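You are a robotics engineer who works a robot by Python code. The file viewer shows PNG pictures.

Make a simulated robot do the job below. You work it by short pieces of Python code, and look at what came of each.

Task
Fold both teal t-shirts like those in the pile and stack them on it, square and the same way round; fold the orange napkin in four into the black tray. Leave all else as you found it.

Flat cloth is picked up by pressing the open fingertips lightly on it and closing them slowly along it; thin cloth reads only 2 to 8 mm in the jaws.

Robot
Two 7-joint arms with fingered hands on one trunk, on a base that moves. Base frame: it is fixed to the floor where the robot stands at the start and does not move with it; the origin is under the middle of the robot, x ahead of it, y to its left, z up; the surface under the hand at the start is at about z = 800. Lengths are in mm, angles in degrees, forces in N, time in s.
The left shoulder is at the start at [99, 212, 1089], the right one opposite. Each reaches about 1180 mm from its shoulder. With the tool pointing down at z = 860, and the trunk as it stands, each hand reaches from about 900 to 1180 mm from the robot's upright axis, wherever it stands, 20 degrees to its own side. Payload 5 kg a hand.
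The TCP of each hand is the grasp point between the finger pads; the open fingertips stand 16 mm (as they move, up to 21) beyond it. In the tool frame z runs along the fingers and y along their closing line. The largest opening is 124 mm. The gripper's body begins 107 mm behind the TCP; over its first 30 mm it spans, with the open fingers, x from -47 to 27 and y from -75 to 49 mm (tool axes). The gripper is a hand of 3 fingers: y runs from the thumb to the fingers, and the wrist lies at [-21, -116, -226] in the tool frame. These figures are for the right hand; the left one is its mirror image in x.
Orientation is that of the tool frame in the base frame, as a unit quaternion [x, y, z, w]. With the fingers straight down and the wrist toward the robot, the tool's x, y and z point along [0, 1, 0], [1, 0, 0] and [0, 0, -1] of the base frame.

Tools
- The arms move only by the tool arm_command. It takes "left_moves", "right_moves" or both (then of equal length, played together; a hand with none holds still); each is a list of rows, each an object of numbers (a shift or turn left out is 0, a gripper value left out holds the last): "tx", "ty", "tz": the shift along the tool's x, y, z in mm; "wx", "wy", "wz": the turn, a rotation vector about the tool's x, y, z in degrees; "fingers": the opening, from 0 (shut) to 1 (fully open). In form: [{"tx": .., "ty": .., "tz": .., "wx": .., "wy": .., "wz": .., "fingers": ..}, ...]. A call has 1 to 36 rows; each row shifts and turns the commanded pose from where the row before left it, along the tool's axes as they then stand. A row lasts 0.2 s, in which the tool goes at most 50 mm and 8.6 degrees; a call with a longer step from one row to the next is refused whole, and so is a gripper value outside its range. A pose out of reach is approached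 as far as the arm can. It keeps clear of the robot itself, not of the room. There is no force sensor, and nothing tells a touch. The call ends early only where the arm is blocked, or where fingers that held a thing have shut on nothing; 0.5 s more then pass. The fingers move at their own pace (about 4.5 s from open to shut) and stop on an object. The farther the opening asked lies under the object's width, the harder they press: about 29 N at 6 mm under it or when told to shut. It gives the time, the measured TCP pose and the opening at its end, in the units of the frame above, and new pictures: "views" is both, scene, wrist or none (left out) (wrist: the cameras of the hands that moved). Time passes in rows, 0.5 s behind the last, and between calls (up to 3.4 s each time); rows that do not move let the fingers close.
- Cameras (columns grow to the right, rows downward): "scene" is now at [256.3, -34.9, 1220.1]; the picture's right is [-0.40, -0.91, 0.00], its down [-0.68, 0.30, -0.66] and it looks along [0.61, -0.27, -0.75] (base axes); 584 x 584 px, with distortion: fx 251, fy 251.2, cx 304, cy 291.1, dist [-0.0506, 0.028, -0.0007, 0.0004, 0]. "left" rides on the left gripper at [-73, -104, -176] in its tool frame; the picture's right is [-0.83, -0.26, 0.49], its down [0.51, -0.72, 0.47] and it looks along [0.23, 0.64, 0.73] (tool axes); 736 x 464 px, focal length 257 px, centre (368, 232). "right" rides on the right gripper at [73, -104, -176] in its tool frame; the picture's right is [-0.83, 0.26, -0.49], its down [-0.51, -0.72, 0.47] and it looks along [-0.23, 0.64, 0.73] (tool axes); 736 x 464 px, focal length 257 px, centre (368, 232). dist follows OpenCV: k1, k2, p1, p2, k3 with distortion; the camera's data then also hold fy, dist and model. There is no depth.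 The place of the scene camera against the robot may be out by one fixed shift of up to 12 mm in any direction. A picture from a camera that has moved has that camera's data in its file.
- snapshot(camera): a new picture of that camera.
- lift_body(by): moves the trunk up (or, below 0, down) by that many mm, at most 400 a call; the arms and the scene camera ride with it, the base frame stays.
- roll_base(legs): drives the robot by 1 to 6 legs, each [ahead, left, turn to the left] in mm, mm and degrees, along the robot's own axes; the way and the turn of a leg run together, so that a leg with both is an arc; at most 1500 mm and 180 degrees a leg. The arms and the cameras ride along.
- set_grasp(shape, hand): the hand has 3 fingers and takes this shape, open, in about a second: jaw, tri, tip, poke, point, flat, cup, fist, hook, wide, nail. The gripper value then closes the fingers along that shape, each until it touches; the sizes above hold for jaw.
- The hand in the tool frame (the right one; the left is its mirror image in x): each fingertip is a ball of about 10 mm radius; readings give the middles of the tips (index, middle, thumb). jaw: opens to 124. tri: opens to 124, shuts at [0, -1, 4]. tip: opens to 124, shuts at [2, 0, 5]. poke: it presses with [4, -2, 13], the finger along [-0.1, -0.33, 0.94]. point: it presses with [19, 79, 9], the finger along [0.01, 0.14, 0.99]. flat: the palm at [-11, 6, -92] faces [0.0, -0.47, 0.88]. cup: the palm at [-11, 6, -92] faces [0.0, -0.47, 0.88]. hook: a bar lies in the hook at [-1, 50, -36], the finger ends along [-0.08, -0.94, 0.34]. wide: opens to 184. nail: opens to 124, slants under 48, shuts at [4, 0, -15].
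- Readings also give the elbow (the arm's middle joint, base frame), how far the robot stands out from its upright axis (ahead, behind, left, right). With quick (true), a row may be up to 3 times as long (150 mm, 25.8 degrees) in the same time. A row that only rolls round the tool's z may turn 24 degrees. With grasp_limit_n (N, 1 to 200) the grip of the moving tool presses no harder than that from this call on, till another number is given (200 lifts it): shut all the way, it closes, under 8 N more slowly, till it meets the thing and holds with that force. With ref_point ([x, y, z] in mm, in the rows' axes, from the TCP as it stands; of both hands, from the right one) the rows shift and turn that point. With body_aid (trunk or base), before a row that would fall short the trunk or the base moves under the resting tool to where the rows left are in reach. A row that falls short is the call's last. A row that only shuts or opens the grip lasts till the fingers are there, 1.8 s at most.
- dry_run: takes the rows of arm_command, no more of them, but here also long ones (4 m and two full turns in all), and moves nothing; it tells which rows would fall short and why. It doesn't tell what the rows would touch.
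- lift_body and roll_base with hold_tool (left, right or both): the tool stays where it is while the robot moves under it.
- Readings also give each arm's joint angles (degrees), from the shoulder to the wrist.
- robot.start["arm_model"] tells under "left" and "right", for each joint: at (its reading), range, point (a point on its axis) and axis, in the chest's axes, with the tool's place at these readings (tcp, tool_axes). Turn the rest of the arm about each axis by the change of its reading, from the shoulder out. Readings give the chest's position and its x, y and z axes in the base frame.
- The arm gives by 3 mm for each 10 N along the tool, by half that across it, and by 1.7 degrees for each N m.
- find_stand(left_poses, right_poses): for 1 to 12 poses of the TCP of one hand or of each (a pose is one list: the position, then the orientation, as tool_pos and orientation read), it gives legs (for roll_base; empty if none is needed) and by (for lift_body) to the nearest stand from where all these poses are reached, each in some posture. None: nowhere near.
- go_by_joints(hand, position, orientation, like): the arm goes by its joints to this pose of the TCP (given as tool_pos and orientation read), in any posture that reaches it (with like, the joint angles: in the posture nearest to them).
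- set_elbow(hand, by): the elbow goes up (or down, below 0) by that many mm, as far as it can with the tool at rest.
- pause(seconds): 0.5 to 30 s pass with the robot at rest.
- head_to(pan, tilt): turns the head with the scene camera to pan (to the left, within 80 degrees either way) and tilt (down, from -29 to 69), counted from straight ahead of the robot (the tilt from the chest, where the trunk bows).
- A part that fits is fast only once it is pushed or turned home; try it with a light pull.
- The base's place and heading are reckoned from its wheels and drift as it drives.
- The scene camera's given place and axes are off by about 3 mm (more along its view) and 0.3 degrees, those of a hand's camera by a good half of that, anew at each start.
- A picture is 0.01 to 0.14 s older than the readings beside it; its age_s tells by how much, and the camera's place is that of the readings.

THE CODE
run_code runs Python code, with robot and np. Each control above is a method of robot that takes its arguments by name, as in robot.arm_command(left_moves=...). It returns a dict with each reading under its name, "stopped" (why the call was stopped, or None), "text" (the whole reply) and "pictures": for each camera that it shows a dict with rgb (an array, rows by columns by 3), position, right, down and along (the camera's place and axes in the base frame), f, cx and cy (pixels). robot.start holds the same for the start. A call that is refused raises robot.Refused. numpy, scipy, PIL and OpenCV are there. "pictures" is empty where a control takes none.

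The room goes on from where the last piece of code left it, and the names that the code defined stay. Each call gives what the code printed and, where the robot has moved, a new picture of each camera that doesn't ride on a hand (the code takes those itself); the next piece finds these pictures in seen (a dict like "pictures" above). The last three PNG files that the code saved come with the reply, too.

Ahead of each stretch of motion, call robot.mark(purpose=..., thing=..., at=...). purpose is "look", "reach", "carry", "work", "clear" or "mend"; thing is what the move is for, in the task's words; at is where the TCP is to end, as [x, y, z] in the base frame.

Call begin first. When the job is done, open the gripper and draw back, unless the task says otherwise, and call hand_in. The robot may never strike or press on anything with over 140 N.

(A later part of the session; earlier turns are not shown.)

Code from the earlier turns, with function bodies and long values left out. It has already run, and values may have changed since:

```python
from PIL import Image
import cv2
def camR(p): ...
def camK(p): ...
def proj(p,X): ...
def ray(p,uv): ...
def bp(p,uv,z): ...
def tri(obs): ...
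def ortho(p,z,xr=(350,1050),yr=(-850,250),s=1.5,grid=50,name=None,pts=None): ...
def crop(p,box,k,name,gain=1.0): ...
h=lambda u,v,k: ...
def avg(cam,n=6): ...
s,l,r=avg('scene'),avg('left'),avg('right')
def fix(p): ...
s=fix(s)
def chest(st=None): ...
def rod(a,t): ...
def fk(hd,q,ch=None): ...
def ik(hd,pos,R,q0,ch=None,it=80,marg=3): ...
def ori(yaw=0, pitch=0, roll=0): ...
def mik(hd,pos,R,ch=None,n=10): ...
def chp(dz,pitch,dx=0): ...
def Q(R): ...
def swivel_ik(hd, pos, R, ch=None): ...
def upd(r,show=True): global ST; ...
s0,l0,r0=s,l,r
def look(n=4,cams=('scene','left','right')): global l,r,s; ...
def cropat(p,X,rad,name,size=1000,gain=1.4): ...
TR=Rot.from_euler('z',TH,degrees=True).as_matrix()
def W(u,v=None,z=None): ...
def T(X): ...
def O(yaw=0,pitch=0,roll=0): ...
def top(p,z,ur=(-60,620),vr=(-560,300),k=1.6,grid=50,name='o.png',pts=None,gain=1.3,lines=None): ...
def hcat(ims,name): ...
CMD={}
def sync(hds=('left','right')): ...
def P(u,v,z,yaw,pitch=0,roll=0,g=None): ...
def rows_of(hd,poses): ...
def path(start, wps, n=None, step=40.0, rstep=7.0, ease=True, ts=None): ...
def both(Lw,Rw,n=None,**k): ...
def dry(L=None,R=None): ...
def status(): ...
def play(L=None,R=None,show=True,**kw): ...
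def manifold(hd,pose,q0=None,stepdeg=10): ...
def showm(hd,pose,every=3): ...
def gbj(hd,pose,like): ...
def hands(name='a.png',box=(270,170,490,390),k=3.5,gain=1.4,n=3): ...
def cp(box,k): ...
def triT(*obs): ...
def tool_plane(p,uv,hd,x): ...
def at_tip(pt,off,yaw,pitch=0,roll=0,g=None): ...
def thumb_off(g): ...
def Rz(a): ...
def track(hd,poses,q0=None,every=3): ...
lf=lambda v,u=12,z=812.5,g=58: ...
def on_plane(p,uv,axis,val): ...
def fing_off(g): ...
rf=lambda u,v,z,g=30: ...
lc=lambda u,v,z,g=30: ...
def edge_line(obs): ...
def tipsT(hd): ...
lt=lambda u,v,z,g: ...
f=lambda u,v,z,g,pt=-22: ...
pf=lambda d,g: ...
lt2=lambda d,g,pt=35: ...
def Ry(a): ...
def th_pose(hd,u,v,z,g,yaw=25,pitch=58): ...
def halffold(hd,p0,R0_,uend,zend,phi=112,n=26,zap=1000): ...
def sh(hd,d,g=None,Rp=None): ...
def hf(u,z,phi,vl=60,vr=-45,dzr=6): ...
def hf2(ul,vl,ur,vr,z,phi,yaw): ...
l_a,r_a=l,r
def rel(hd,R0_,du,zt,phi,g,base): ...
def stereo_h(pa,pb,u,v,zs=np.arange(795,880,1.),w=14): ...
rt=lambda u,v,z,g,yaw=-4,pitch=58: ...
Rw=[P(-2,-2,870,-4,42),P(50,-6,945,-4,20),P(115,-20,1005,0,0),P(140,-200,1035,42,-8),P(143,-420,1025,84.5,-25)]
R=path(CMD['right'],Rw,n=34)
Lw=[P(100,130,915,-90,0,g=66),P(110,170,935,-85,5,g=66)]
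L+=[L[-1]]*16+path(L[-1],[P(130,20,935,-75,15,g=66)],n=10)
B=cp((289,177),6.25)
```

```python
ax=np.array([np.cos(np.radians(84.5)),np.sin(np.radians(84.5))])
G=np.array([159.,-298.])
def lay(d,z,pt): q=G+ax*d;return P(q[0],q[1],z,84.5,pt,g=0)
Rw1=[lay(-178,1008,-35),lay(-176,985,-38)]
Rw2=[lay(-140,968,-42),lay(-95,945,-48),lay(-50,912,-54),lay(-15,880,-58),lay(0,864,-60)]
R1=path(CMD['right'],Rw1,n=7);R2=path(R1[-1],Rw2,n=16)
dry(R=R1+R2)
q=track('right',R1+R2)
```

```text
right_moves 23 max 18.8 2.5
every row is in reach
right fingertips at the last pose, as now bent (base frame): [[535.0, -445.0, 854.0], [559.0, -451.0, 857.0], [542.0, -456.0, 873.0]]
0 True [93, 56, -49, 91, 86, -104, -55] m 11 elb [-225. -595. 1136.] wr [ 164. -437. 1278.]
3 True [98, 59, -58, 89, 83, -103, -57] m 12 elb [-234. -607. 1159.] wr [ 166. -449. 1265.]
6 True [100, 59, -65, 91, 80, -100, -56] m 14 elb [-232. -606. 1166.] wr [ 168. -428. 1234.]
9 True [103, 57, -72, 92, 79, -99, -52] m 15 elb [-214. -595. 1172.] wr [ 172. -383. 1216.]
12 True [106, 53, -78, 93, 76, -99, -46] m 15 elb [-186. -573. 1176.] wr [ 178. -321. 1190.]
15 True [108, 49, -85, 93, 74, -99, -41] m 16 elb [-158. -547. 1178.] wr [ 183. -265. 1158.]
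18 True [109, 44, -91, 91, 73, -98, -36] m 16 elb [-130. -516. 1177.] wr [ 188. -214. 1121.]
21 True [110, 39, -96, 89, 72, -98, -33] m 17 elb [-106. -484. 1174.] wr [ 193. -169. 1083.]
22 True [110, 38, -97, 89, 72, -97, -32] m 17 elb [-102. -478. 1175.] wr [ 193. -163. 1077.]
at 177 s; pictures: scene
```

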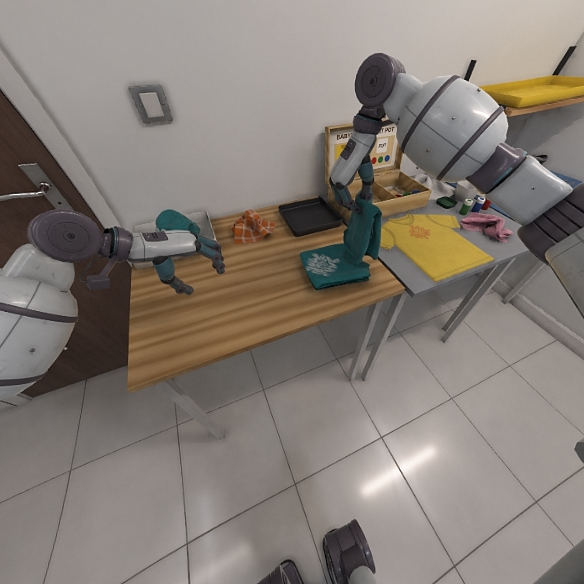

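```python
play(R=R1)
look(2,('scene','left'))
cropat(s,W(150,-440,890),150,'a.png',gain=1.7,size=700)
cropat(l,W(150,-440,890),130,'b.png',gain=1.7,size=700)
```

```text
t 178.3
  left [130.1  19.9 936.2] err [ 0.1 -0.1  1.2] [-0.   0.1 -0.2] gap 66.2 tips [[-8.1, 42.2, 5.2], [15.9, 43.5, 4.5], [-0.4, -44.4, 3.9]] q [71.0, 34.0, -38.0, 105.0, 80.0, -69.0, -28.0] elb [-199.  460.  952.]
  right [ 142.7 -474.2  985.5] err [ 0.6 -1.   0.5] [-0.4 -0.1 -0.1] gap 0.0 tips [[9.9, 8.4, 5.6], [-15.0, 5.8, 4.7], [0.8, -11.8, 4.4]] q [91.0, 56.0, -52.0, 90.0, 74.0, -106.0, -57.0] elb [-227. -594. 1124.]
a.png (302, 186, 414, 298) 6.25
b.png (326, 64, 454, 192) 5.46875
at 179 s; pictures: scene, a.png, b.png
```

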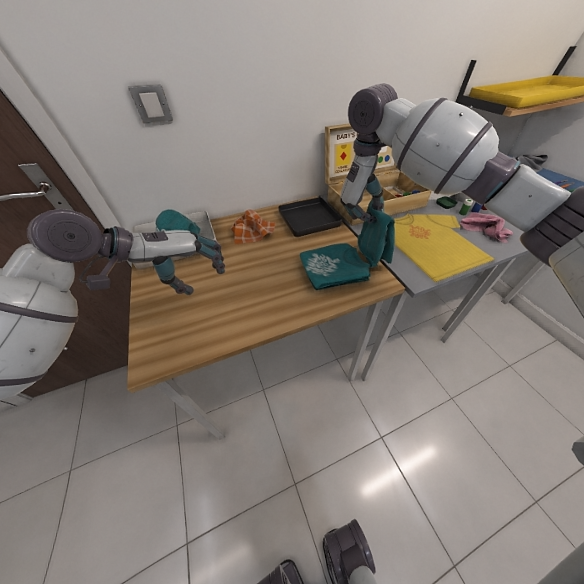

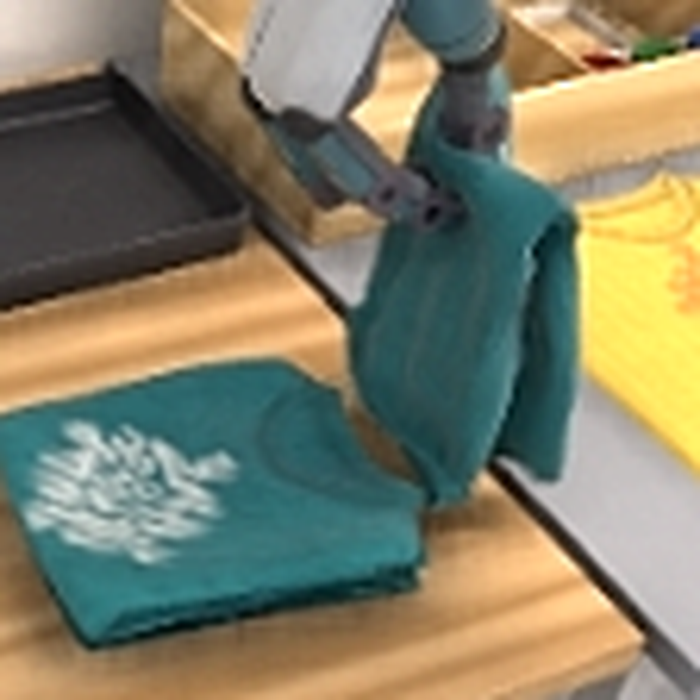

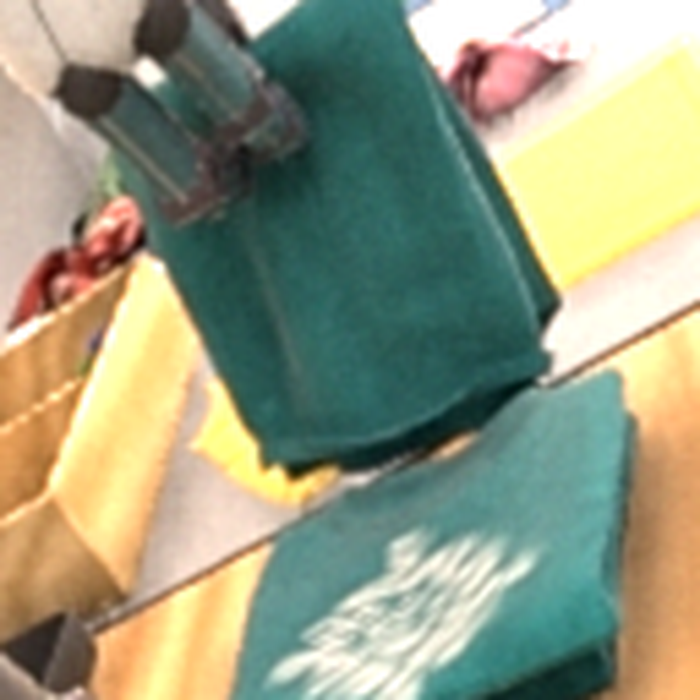

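```python
Rw2=[lay(-164,967,-40),lay(-130,956,-44),lay(-88,938,-49),lay(-48,910,-54),lay(-16,882,-58),lay(-4,868,-60)]
play(R=path(CMD['right'],Rw2,n=18))
look(3)
cropat(s,W(150,-360,850),150,'a.png',gain=1.7,size=700)
hcat([top(p,858,(30,300),(-500,-220),3,20,None,gain=g,lines=[[(243,-275),(85,-255),(58,-430),(104,-460),(190,-465),(228,-447),(243,-275)]]) for p,g in ((s,1.6),(r,1.9))],'b.png')
hcat([Image.fromarray(l['rgb']),Image.fromarray(np.clip(r['rgb']*1.5,0,255).astype(np.uint8))],'c.png')
```

```text
t 184.7
  left [129.8  19.7 936.3] err [-0.2 -0.3  1.3] [-0.   0.1 -0.2] gap 66.2 tips [[-8.1, 42.2, 5.2], [15.9, 43.5, 4.5], [-0.4, -44.4, 3.9]] q [71.0, 34.0, -38.0, 106.0, 80.0, -69.0, -28.0] elb [-199.  460.  952.]
  right [ 159.5 -302.   869.2] err [0.8 0.  1.2] [-0.1 -0.3  0.2] gap 0.0 tips [[9.9, 8.4, 5.6], [-15.4, 5.5, 4.6], [0.8, -11.8, 4.4]] q [98.0, 38.0, -79.0, 89.0, 61.0, -107.0, -37.0] elb [-121. -480. 1104.]
a.png (278, 202, 390, 314) 6.25
at 185 s; pictures: scene, a.png, b.png, c.png
```

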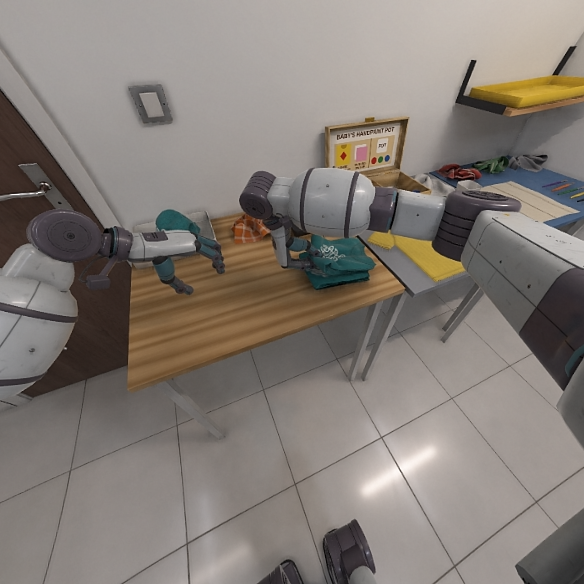

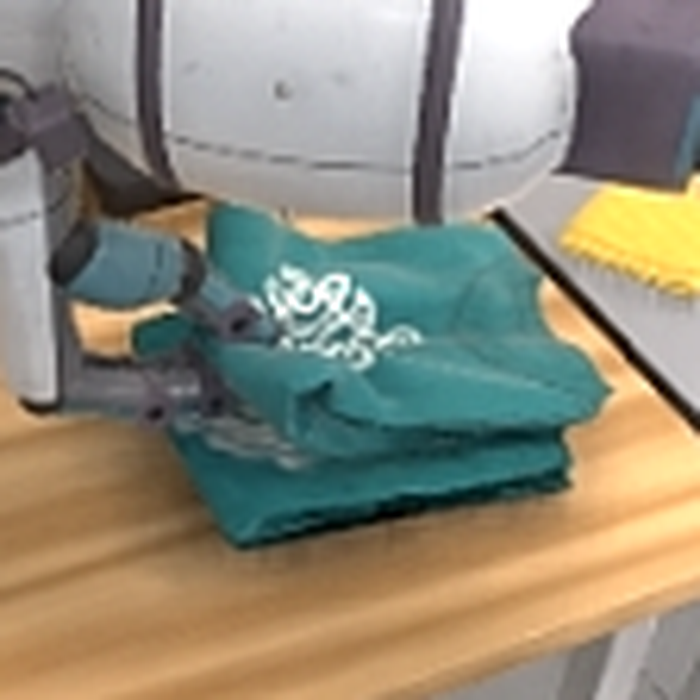

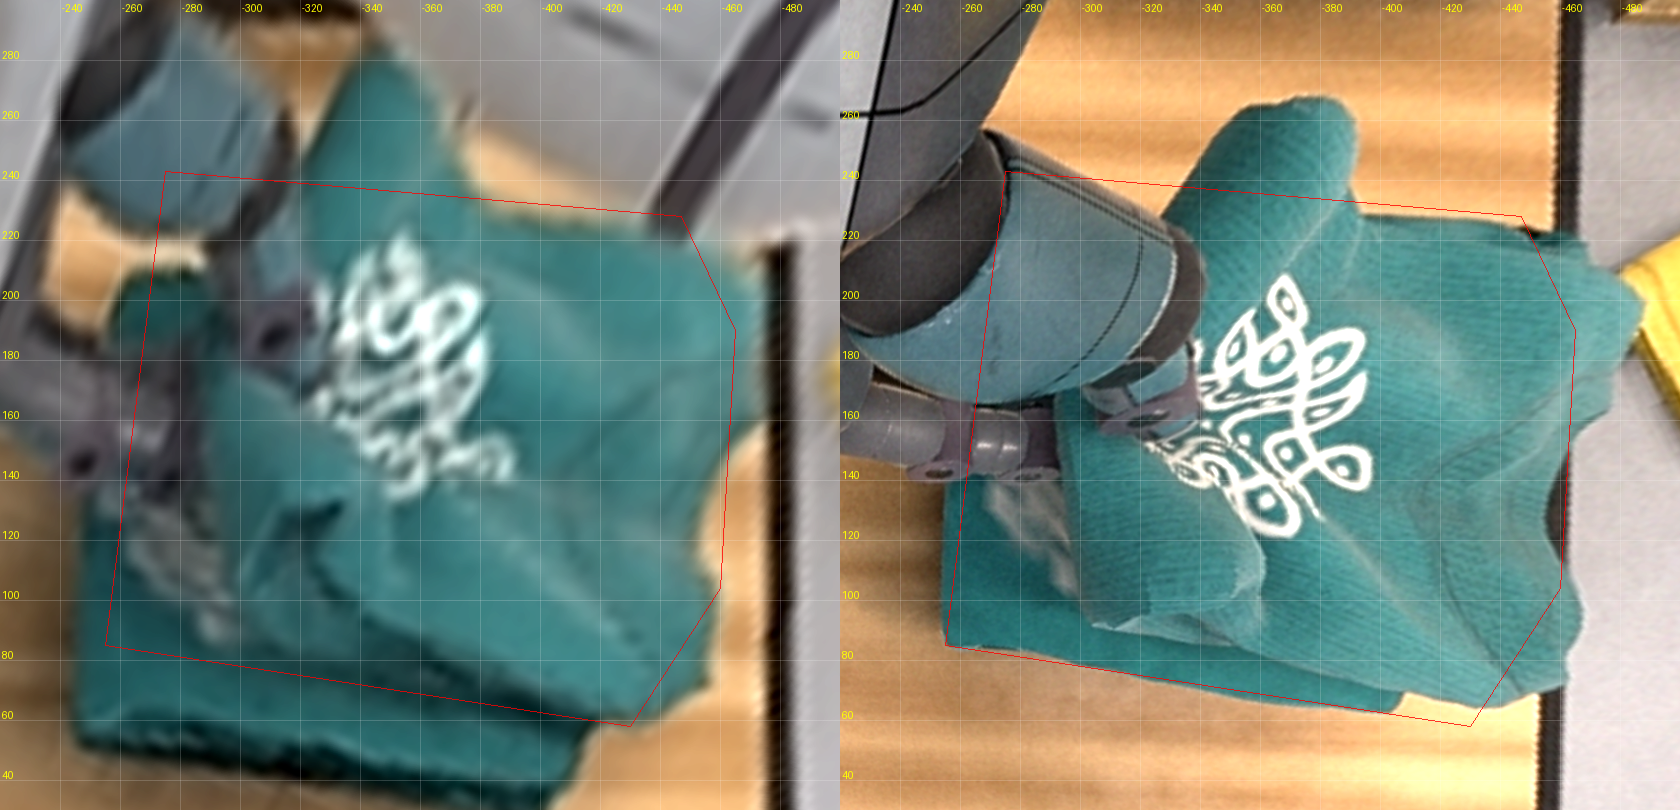

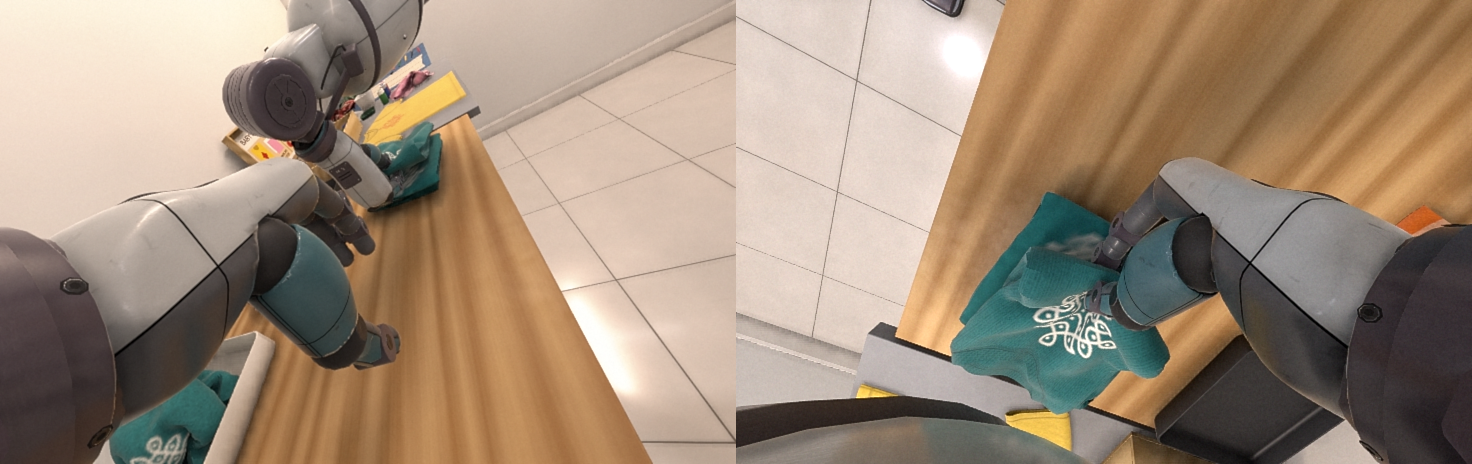

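```python
p0,Rm,_=lay(8,866,-62);f0=p0+Rm@np.array([0,7,5])
pf=lambda d,g,Rm=Rm:(f0+np.array(d,float)-Rm@np.array([0,max(g/2+10,7) if g>0 else 7,5]),Rm,g)
R=[lay(1,867,-61),lay(6,866,-62),lay(8,866,-62),pf([0,0,0],8),pf([0,0,0],14),pf([0,0,0],20),pf([0,0,0],26),pf([0,0,0],26)]
play(R=R)
look(3)
cropat(s,W(150,-360,850),150,'a.png',gain=1.7,size=700)
hcat([top(p,858,(30,300),(-500,-220),3,20,None,gain=g,lines=[[(243,-275),(85,-255),(58,-430),(104,-460),(190,-465),(228,-447),(243,-275)]]) for p,g in ((s,1.6),(r,1.9))],'b.png')
cropat(l,W(150,-330,860),110,'c.png',gain=1.7,size=700)
```

```text
t 187.1
  left [129.5  19.7 936.4] err [-0.5 -0.3  1.4] [-0.   0.1 -0.2] gap 66.2 tips [[-8.1, 42.2, 5.2], [15.9, 43.5, 4.5], [-0.4, -44.4, 3.9]] q [70.0, 34.0, -38.0, 105.0, 80.0, -69.0, -28.0] elb [-199.  460.  952.]
  right [ 160.2 -298.3  882.5] err [ 1.1 -0.8  2.4] [ 0.2 -0.3  0.1] gap 29.4 tips [[8.9, 22.4, 5.4], [-14.9, 23.9, 2.8], [-0.2, -24.2, 3.2]] q [103.0, 38.0, -85.0, 89.0, 64.0, -106.0, -35.0] elb [-109. -476. 1133.]
a.png (278, 202, 390, 314) 6.25
c.png (333, 100, 459, 226) 5.555555555555555
at 188 s; pictures: scene, a.png, b.png, c.png
```

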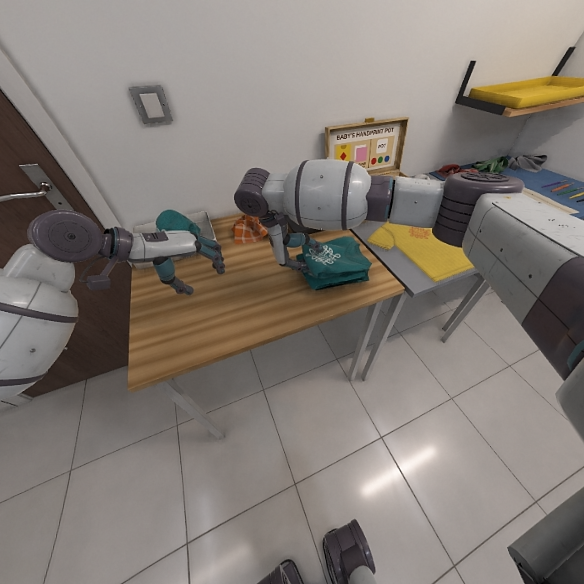

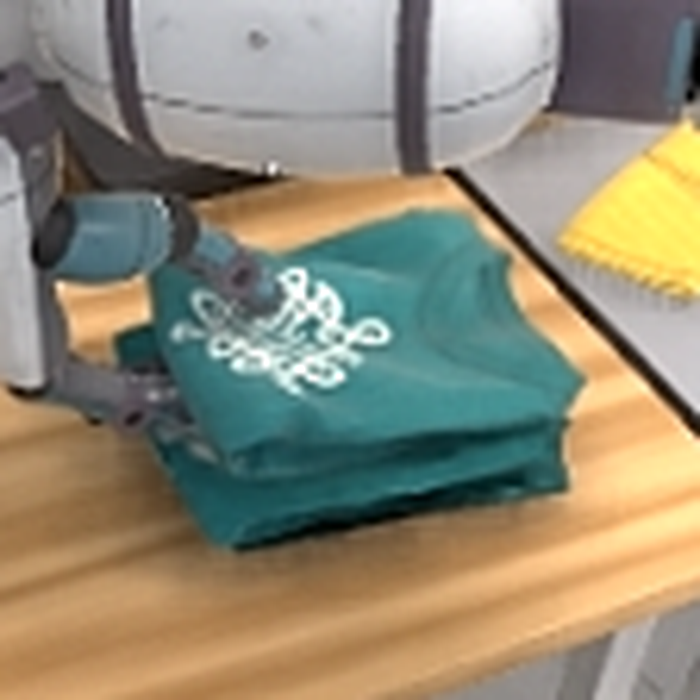

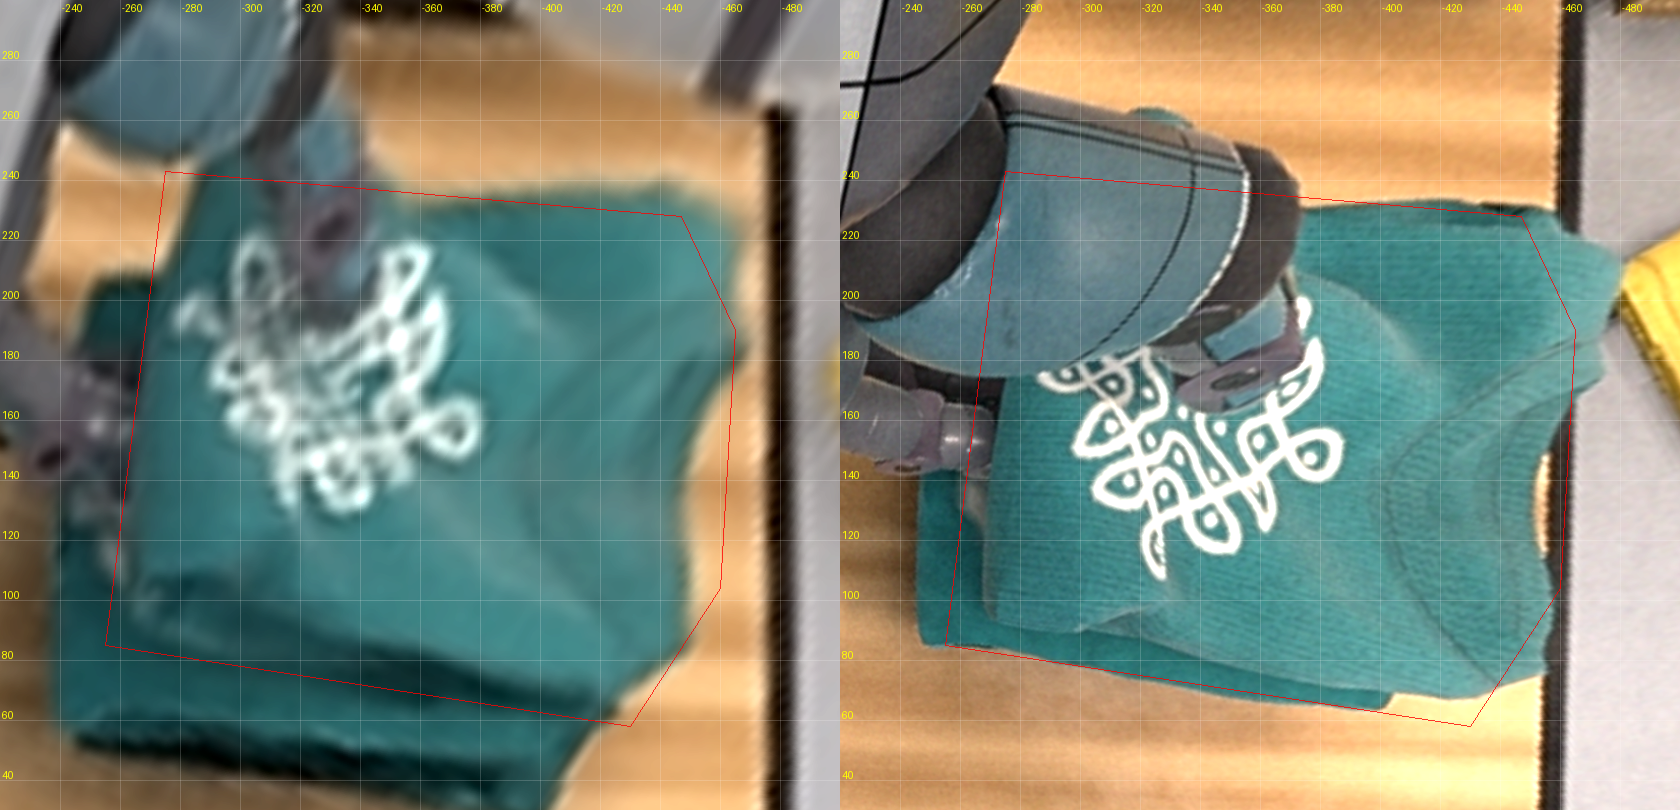

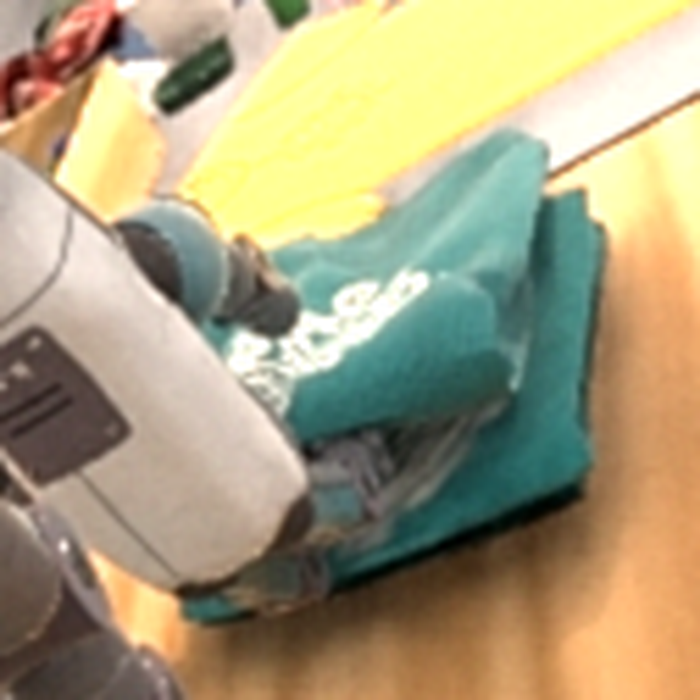

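```python
robot.mark(purpose='clear',thing='first teal t-shirt on the pile',at=W(165,-225,900).round().tolist())
a3=np.array([ax[0],ax[1],0])
R=[pf(a3*d+np.array([0,0,dz]),g) for d,dz,g in ((1,3,34),(6,4,40),(14,4,44),(24,4,44),(35,4,44),(46,5,44),(58,9,44),(68,18,44))]
play(R=R)
look(3)
cropat(s,W(150,-360,850),150,'a.png',gain=1.7,size=700)
PILE=[(243,-275),(85,-255),(58,-430),(104,-460),(190,-465),(228,-447),(243,-275)]
hcat([top(p,858,(30,300),(-500,-220),3,20,None,gain=g,lines=[PILE]) for p,g in ((s,1.6),(r,1.9))],'b.png')
```

```text
t 189.8
  left [129.8  19.8 936.3] err [-0.2 -0.2  1.3] [-0.   0.1 -0.2] gap 66.2 tips [[-8.1, 42.2, 5.2], [15.9, 43.5, 4.5], [-0.4, -44.4, 3.9]] q [70.0, 34.0, -38.0, 105.0, 80.0, -69.0, -28.0] elb [-199.  460.  953.]
  right [ 165.3 -234.   906.3] err [0.2 0.  0.2] [0.  0.1 0.3] gap 42.8 tips [[8.6, 32.0, 4.9], [-16.1, 32.4, 5.0], [0.8, -32.7, 4.4]] q [111.0, 32.0, -94.0, 87.0, 72.0, -104.0, -30.0] elb [ -75. -433. 1179.]
a.png (278, 202, 390, 314) 6.25
at 190 s; pictures: scene, a.png, b.png
```

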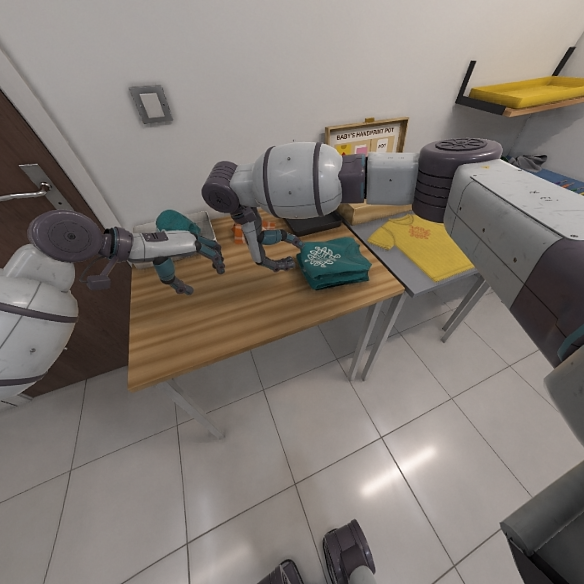

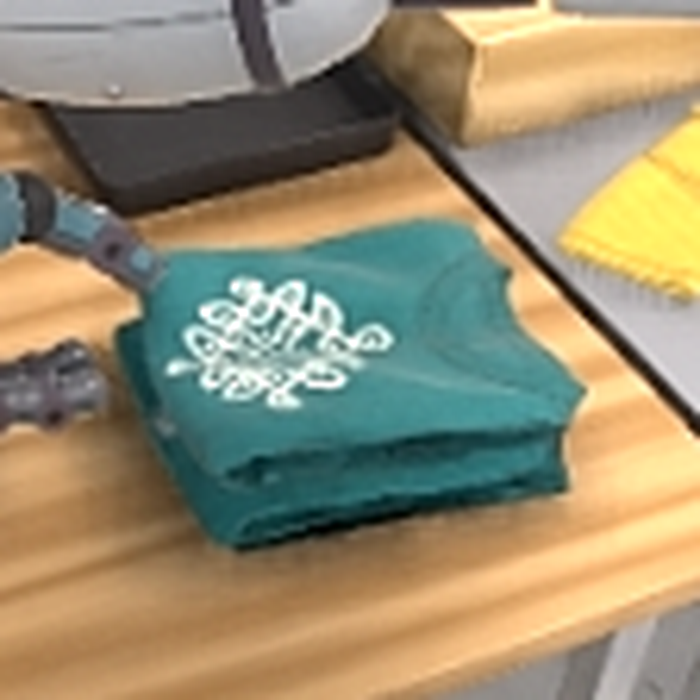

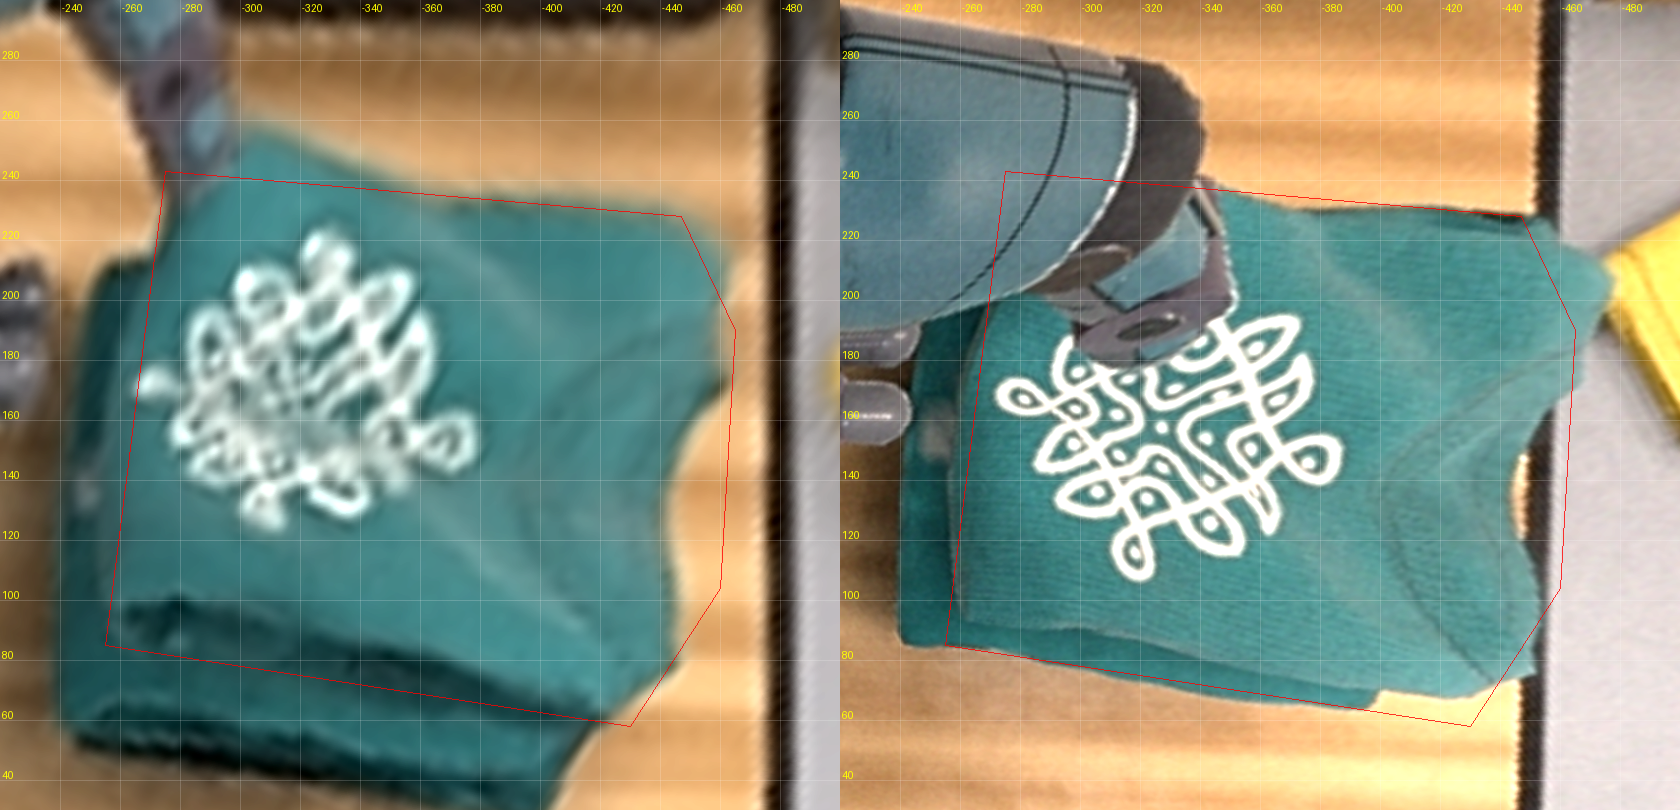

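```python
crop(l_a,(0,0,360,240),4,'a.png',1.7)
crop(r_a,(480,0,736,210),5,'b.png',1.6)
crop(l0,(330,80,570,280),5,'c.png',1.5)
```

```text
at 190 s; pictures: a.png, b.png, c.png
```

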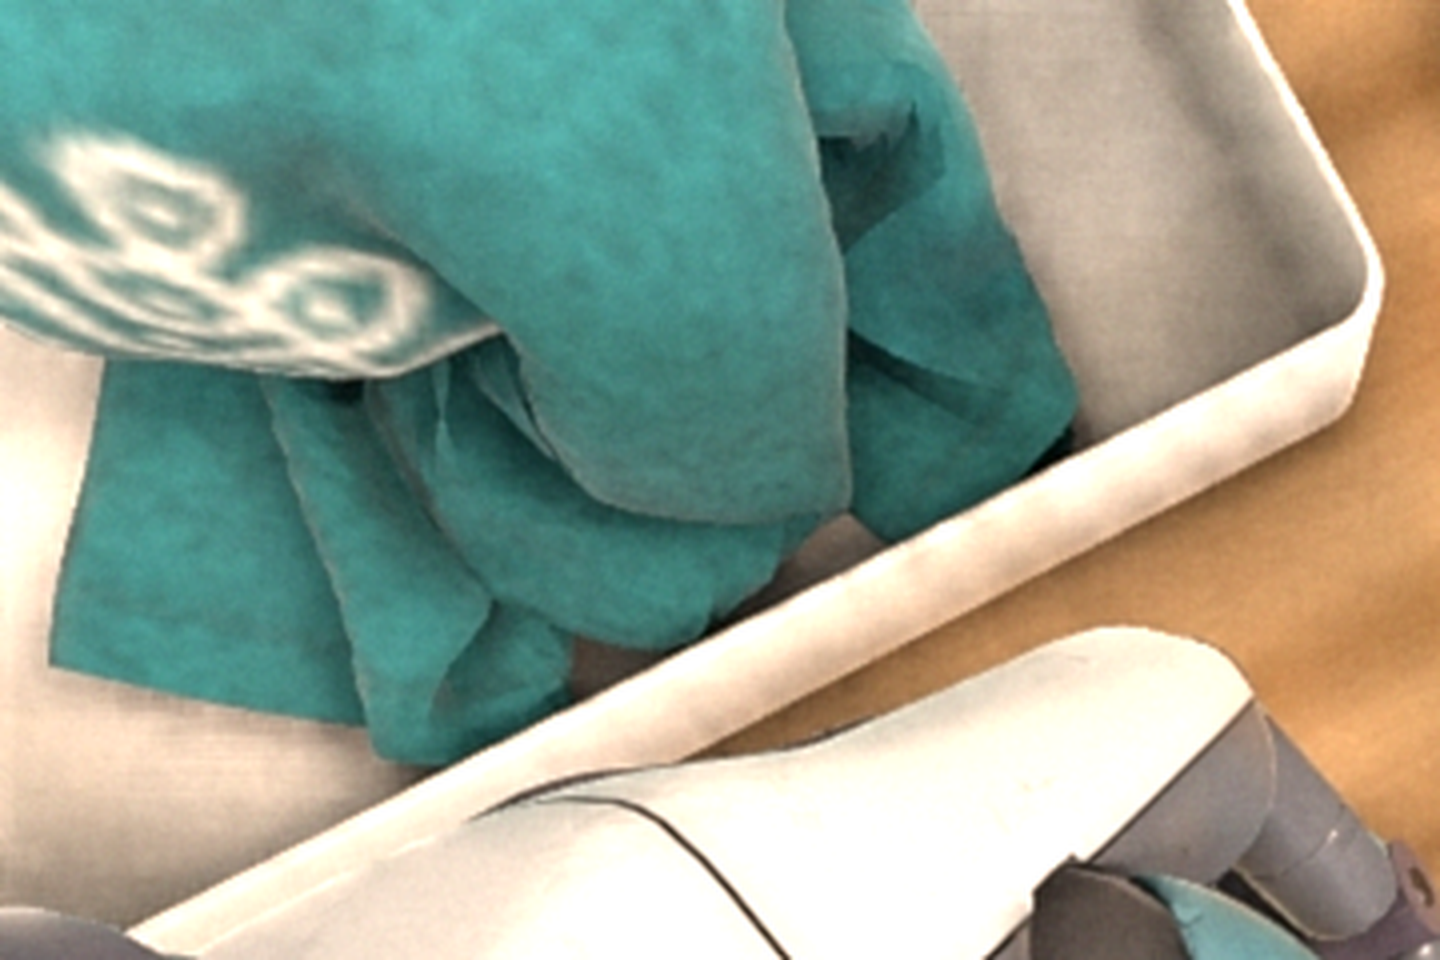

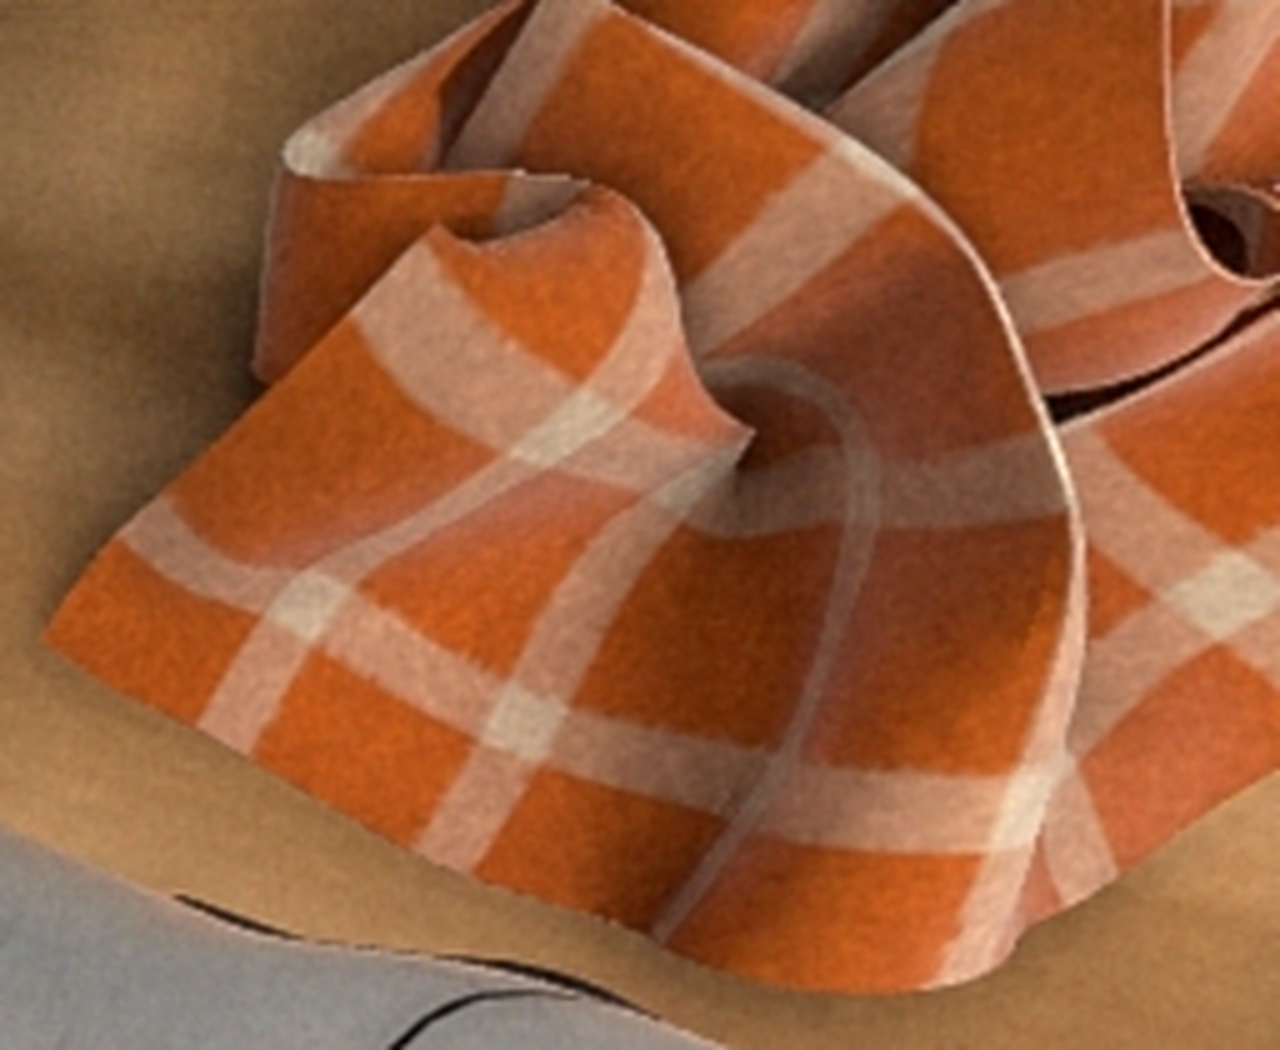

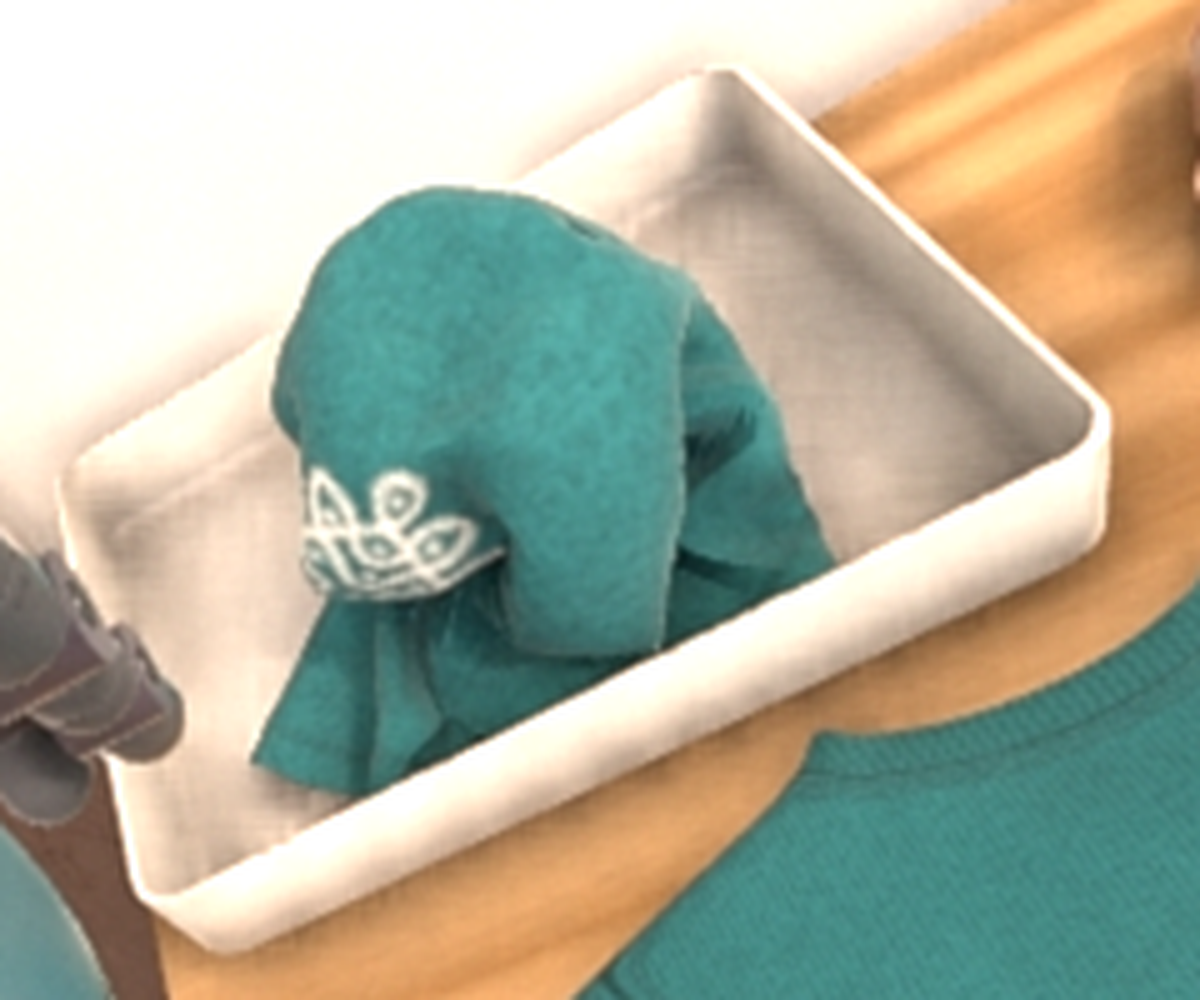

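```python
def blob_mask(p):
    a=p['rgb'].astype(float);return ((a[...,1]>a[...,0]*1.25)&(a[...,2]>a[...,0]*1.2)).astype(np.uint8)
U,V,Z=np.meshgrid(np.arange(420,610,4.),np.arange(-30,240,4.),np.arange(804,960,4.),indexing='ij');X=W(np.stack([U,V,Z],-1));ok=np.ones(U.shape,bool)
for p in (s0,l0,r0,s):
    m=cv2.morphologyEx(blob_mask(p),cv2.MORPH_CLOSE,np.ones((7,7),np.uint8));uv=np.round(proj(p,X)).astype(int)
    ins=(uv[...,0]>=0)&(uv[...,0]<m.shape[1])&(uv[...,1]>=0)&(uv[...,1]<m.shape[0])
    val=m[np.clip(uv[...,1],0,m.shape[0]-1),np.clip(uv[...,0],0,m.shape[1]-1)]>0
    if p is not s: ok&=val|~ins|(Z<852)
for z in range(860,945,12):
    k=ok&(Z==z)
    if k.any(): print(z,U[k].min(),U[k].max(),V[k].min(),V[k].max(),U[k].mean().round(),V[k].mean().round())
for pose in (P(510,95,905,-90,0,48),P(500,95,905,-60,10,35),P(470,110,990,-70,0,35)):
    print(swivel_ik('left',W(pose[0]),TR@pose[1]))
```

```text
860 420.0 604.0 22.0 138.0 505.0 79.0
872 420.0 592.0 26.0 138.0 503.0 79.0
884 420.0 580.0 30.0 142.0 499.0 79.0
896 420.0 572.0 34.0 142.0 497.0 81.0
908 420.0 552.0 38.0 134.0 490.0 84.0
920 420.0 536.0 42.0 130.0 477.0 87.0
932 420.0 516.0 46.0 126.0 462.0 88.0
944 420.0 488.0 54.0 126.0 447.0 89.0
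(np.float64(45.90031177689734), array([ 105.56038959,   22.90031178,  -86.60369547,   48.02179738,
        117.74373924,  -30.31698463, -103.91909746]))
(np.float64(47.321227180237315), array([108.43161518,  24.32122718, -93.08322142,  57.18130014,
        72.97653575, -23.10589523, -26.14929768]))
(np.float64(50.56043653024078), array([112.78806821,  27.56043653, -86.81547562,  62.21331103,
        83.63933056, -39.72085415, -46.51071898]))
at 190 s; pictures: none, as the robot has not moved
```

```python
Rw=[P(166,-255,930,65,-40,g=96),P(165,-290,925,20,-8,g=96),P(164,-296,900,-5,0,g=96),P(164,-296,864,-5,0,g=96)]
Lw=[P(280,100,985,-72,8,15,g=76),P(440,105,975,-72,0,32,g=76)]
R=path(CMD['right'],Rw,n=22);L=path(CMD['left'],Lw,n=20)
R+=[R[-1]]*2+path(R[-1],[P(164,-296,895,-5,0,g=96),P(200,-270,960,15,5,g=96),P(290,-180,1010,45,15,g=96)],n=12)
robot.mark(purpose='work',thing='press the fold of the first teal t-shirt flat',at=W(164,-296,864).round().tolist())
dry(L+[L[-1]]*16,R)
play(L,R[:24])
robot.mark(purpose='clear',thing='first teal t-shirt on the pile',at=W(290,-180,1010).round().tolist())
play(R=R[24:])
look(4)
cropat(s,W(150,-360,850),150,'c.png',gain=1.7,size=600)
cropat(l,W(510,80,860),150,'a.png',gain=1.6,size=1000)
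cropat(r,W(510,80,860),150,'b.png',gain=2.0,size=900)
```

```text
left_moves 36 max 20.1 2.1
right_moves 36 max 25.7 5.7
every row is in reach
left fingertips at the last pose, as now bent (base frame): [[861.0, -110.0, 968.0], [881.0, -106.0, 982.0], [847.0, -24.0, 974.0]]
right fingertips at the last pose, as now bent (base frame): [[703.0, -311.0, 1014.0], [719.0, -330.0, 1014.0], [661.0, -359.0, 998.0]]
t 195.1
  left [439.5 104.3 976.6] err [-0.5 -0.7  1.6] [-0.3  0.  -0.1] gap 73.9 tips [[-7.7, 48.2, 5.1], [15.9, 48.8, 3.5], [-0.3, -49.2, 2.9]] q [92.0, 22.0, -46.0, 67.0, 60.0, -61.0, -54.0] elb [ -78.  367. 1062.]
  right [ 165.6 -295.7  867.8] err [1.6 0.3 3.8] [-0.  -0.6  0.1] gap 86.5 tips [[8.2, 51.8, 5.8], [-16.2, 53.9, 3.3], [0.0, -49.0, 4.4]] q [91.0, 62.0, -75.0, 113.0, 42.0, -66.0, 62.0] elb [-266. -619. 1129.]
t 198.0
  left [440.3 104.4 976.3] err [ 0.3 -0.6  1.3] [-0.3  0.  -0.1] gap 73.9 tips [[-7.7, 48.2, 5.1], [15.9, 48.8, 3.5], [-0.3, -49.2, 2.9]] q [92.0, 22.0, -46.0, 67.0, 60.0, -61.0, -54.0] elb [ -77.  367. 1062.]
  right [ 290.9 -180.1 1010.6] err [ 0.9 -0.1  0.6] [-0.   0.2  0.1] gap 95.8 tips [[7.3, 57.2, 5.0], [-16.3, 57.1, 4.0], [-0.2, -59.3, 4.2]] q [100.0, 51.0, -69.0, 92.0, 87.0, -46.0, -9.0] elb [-180. -562. 1148.]
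c.png (278, 202, 390, 314) 5.357142857142857
a.png (282, 151, 548, 417) 3.7593984962406015
b.png (258, 119, 420, 281) 5.555555555555555
at 198 s; pictures: scene, c.png, a.png, b.png
```

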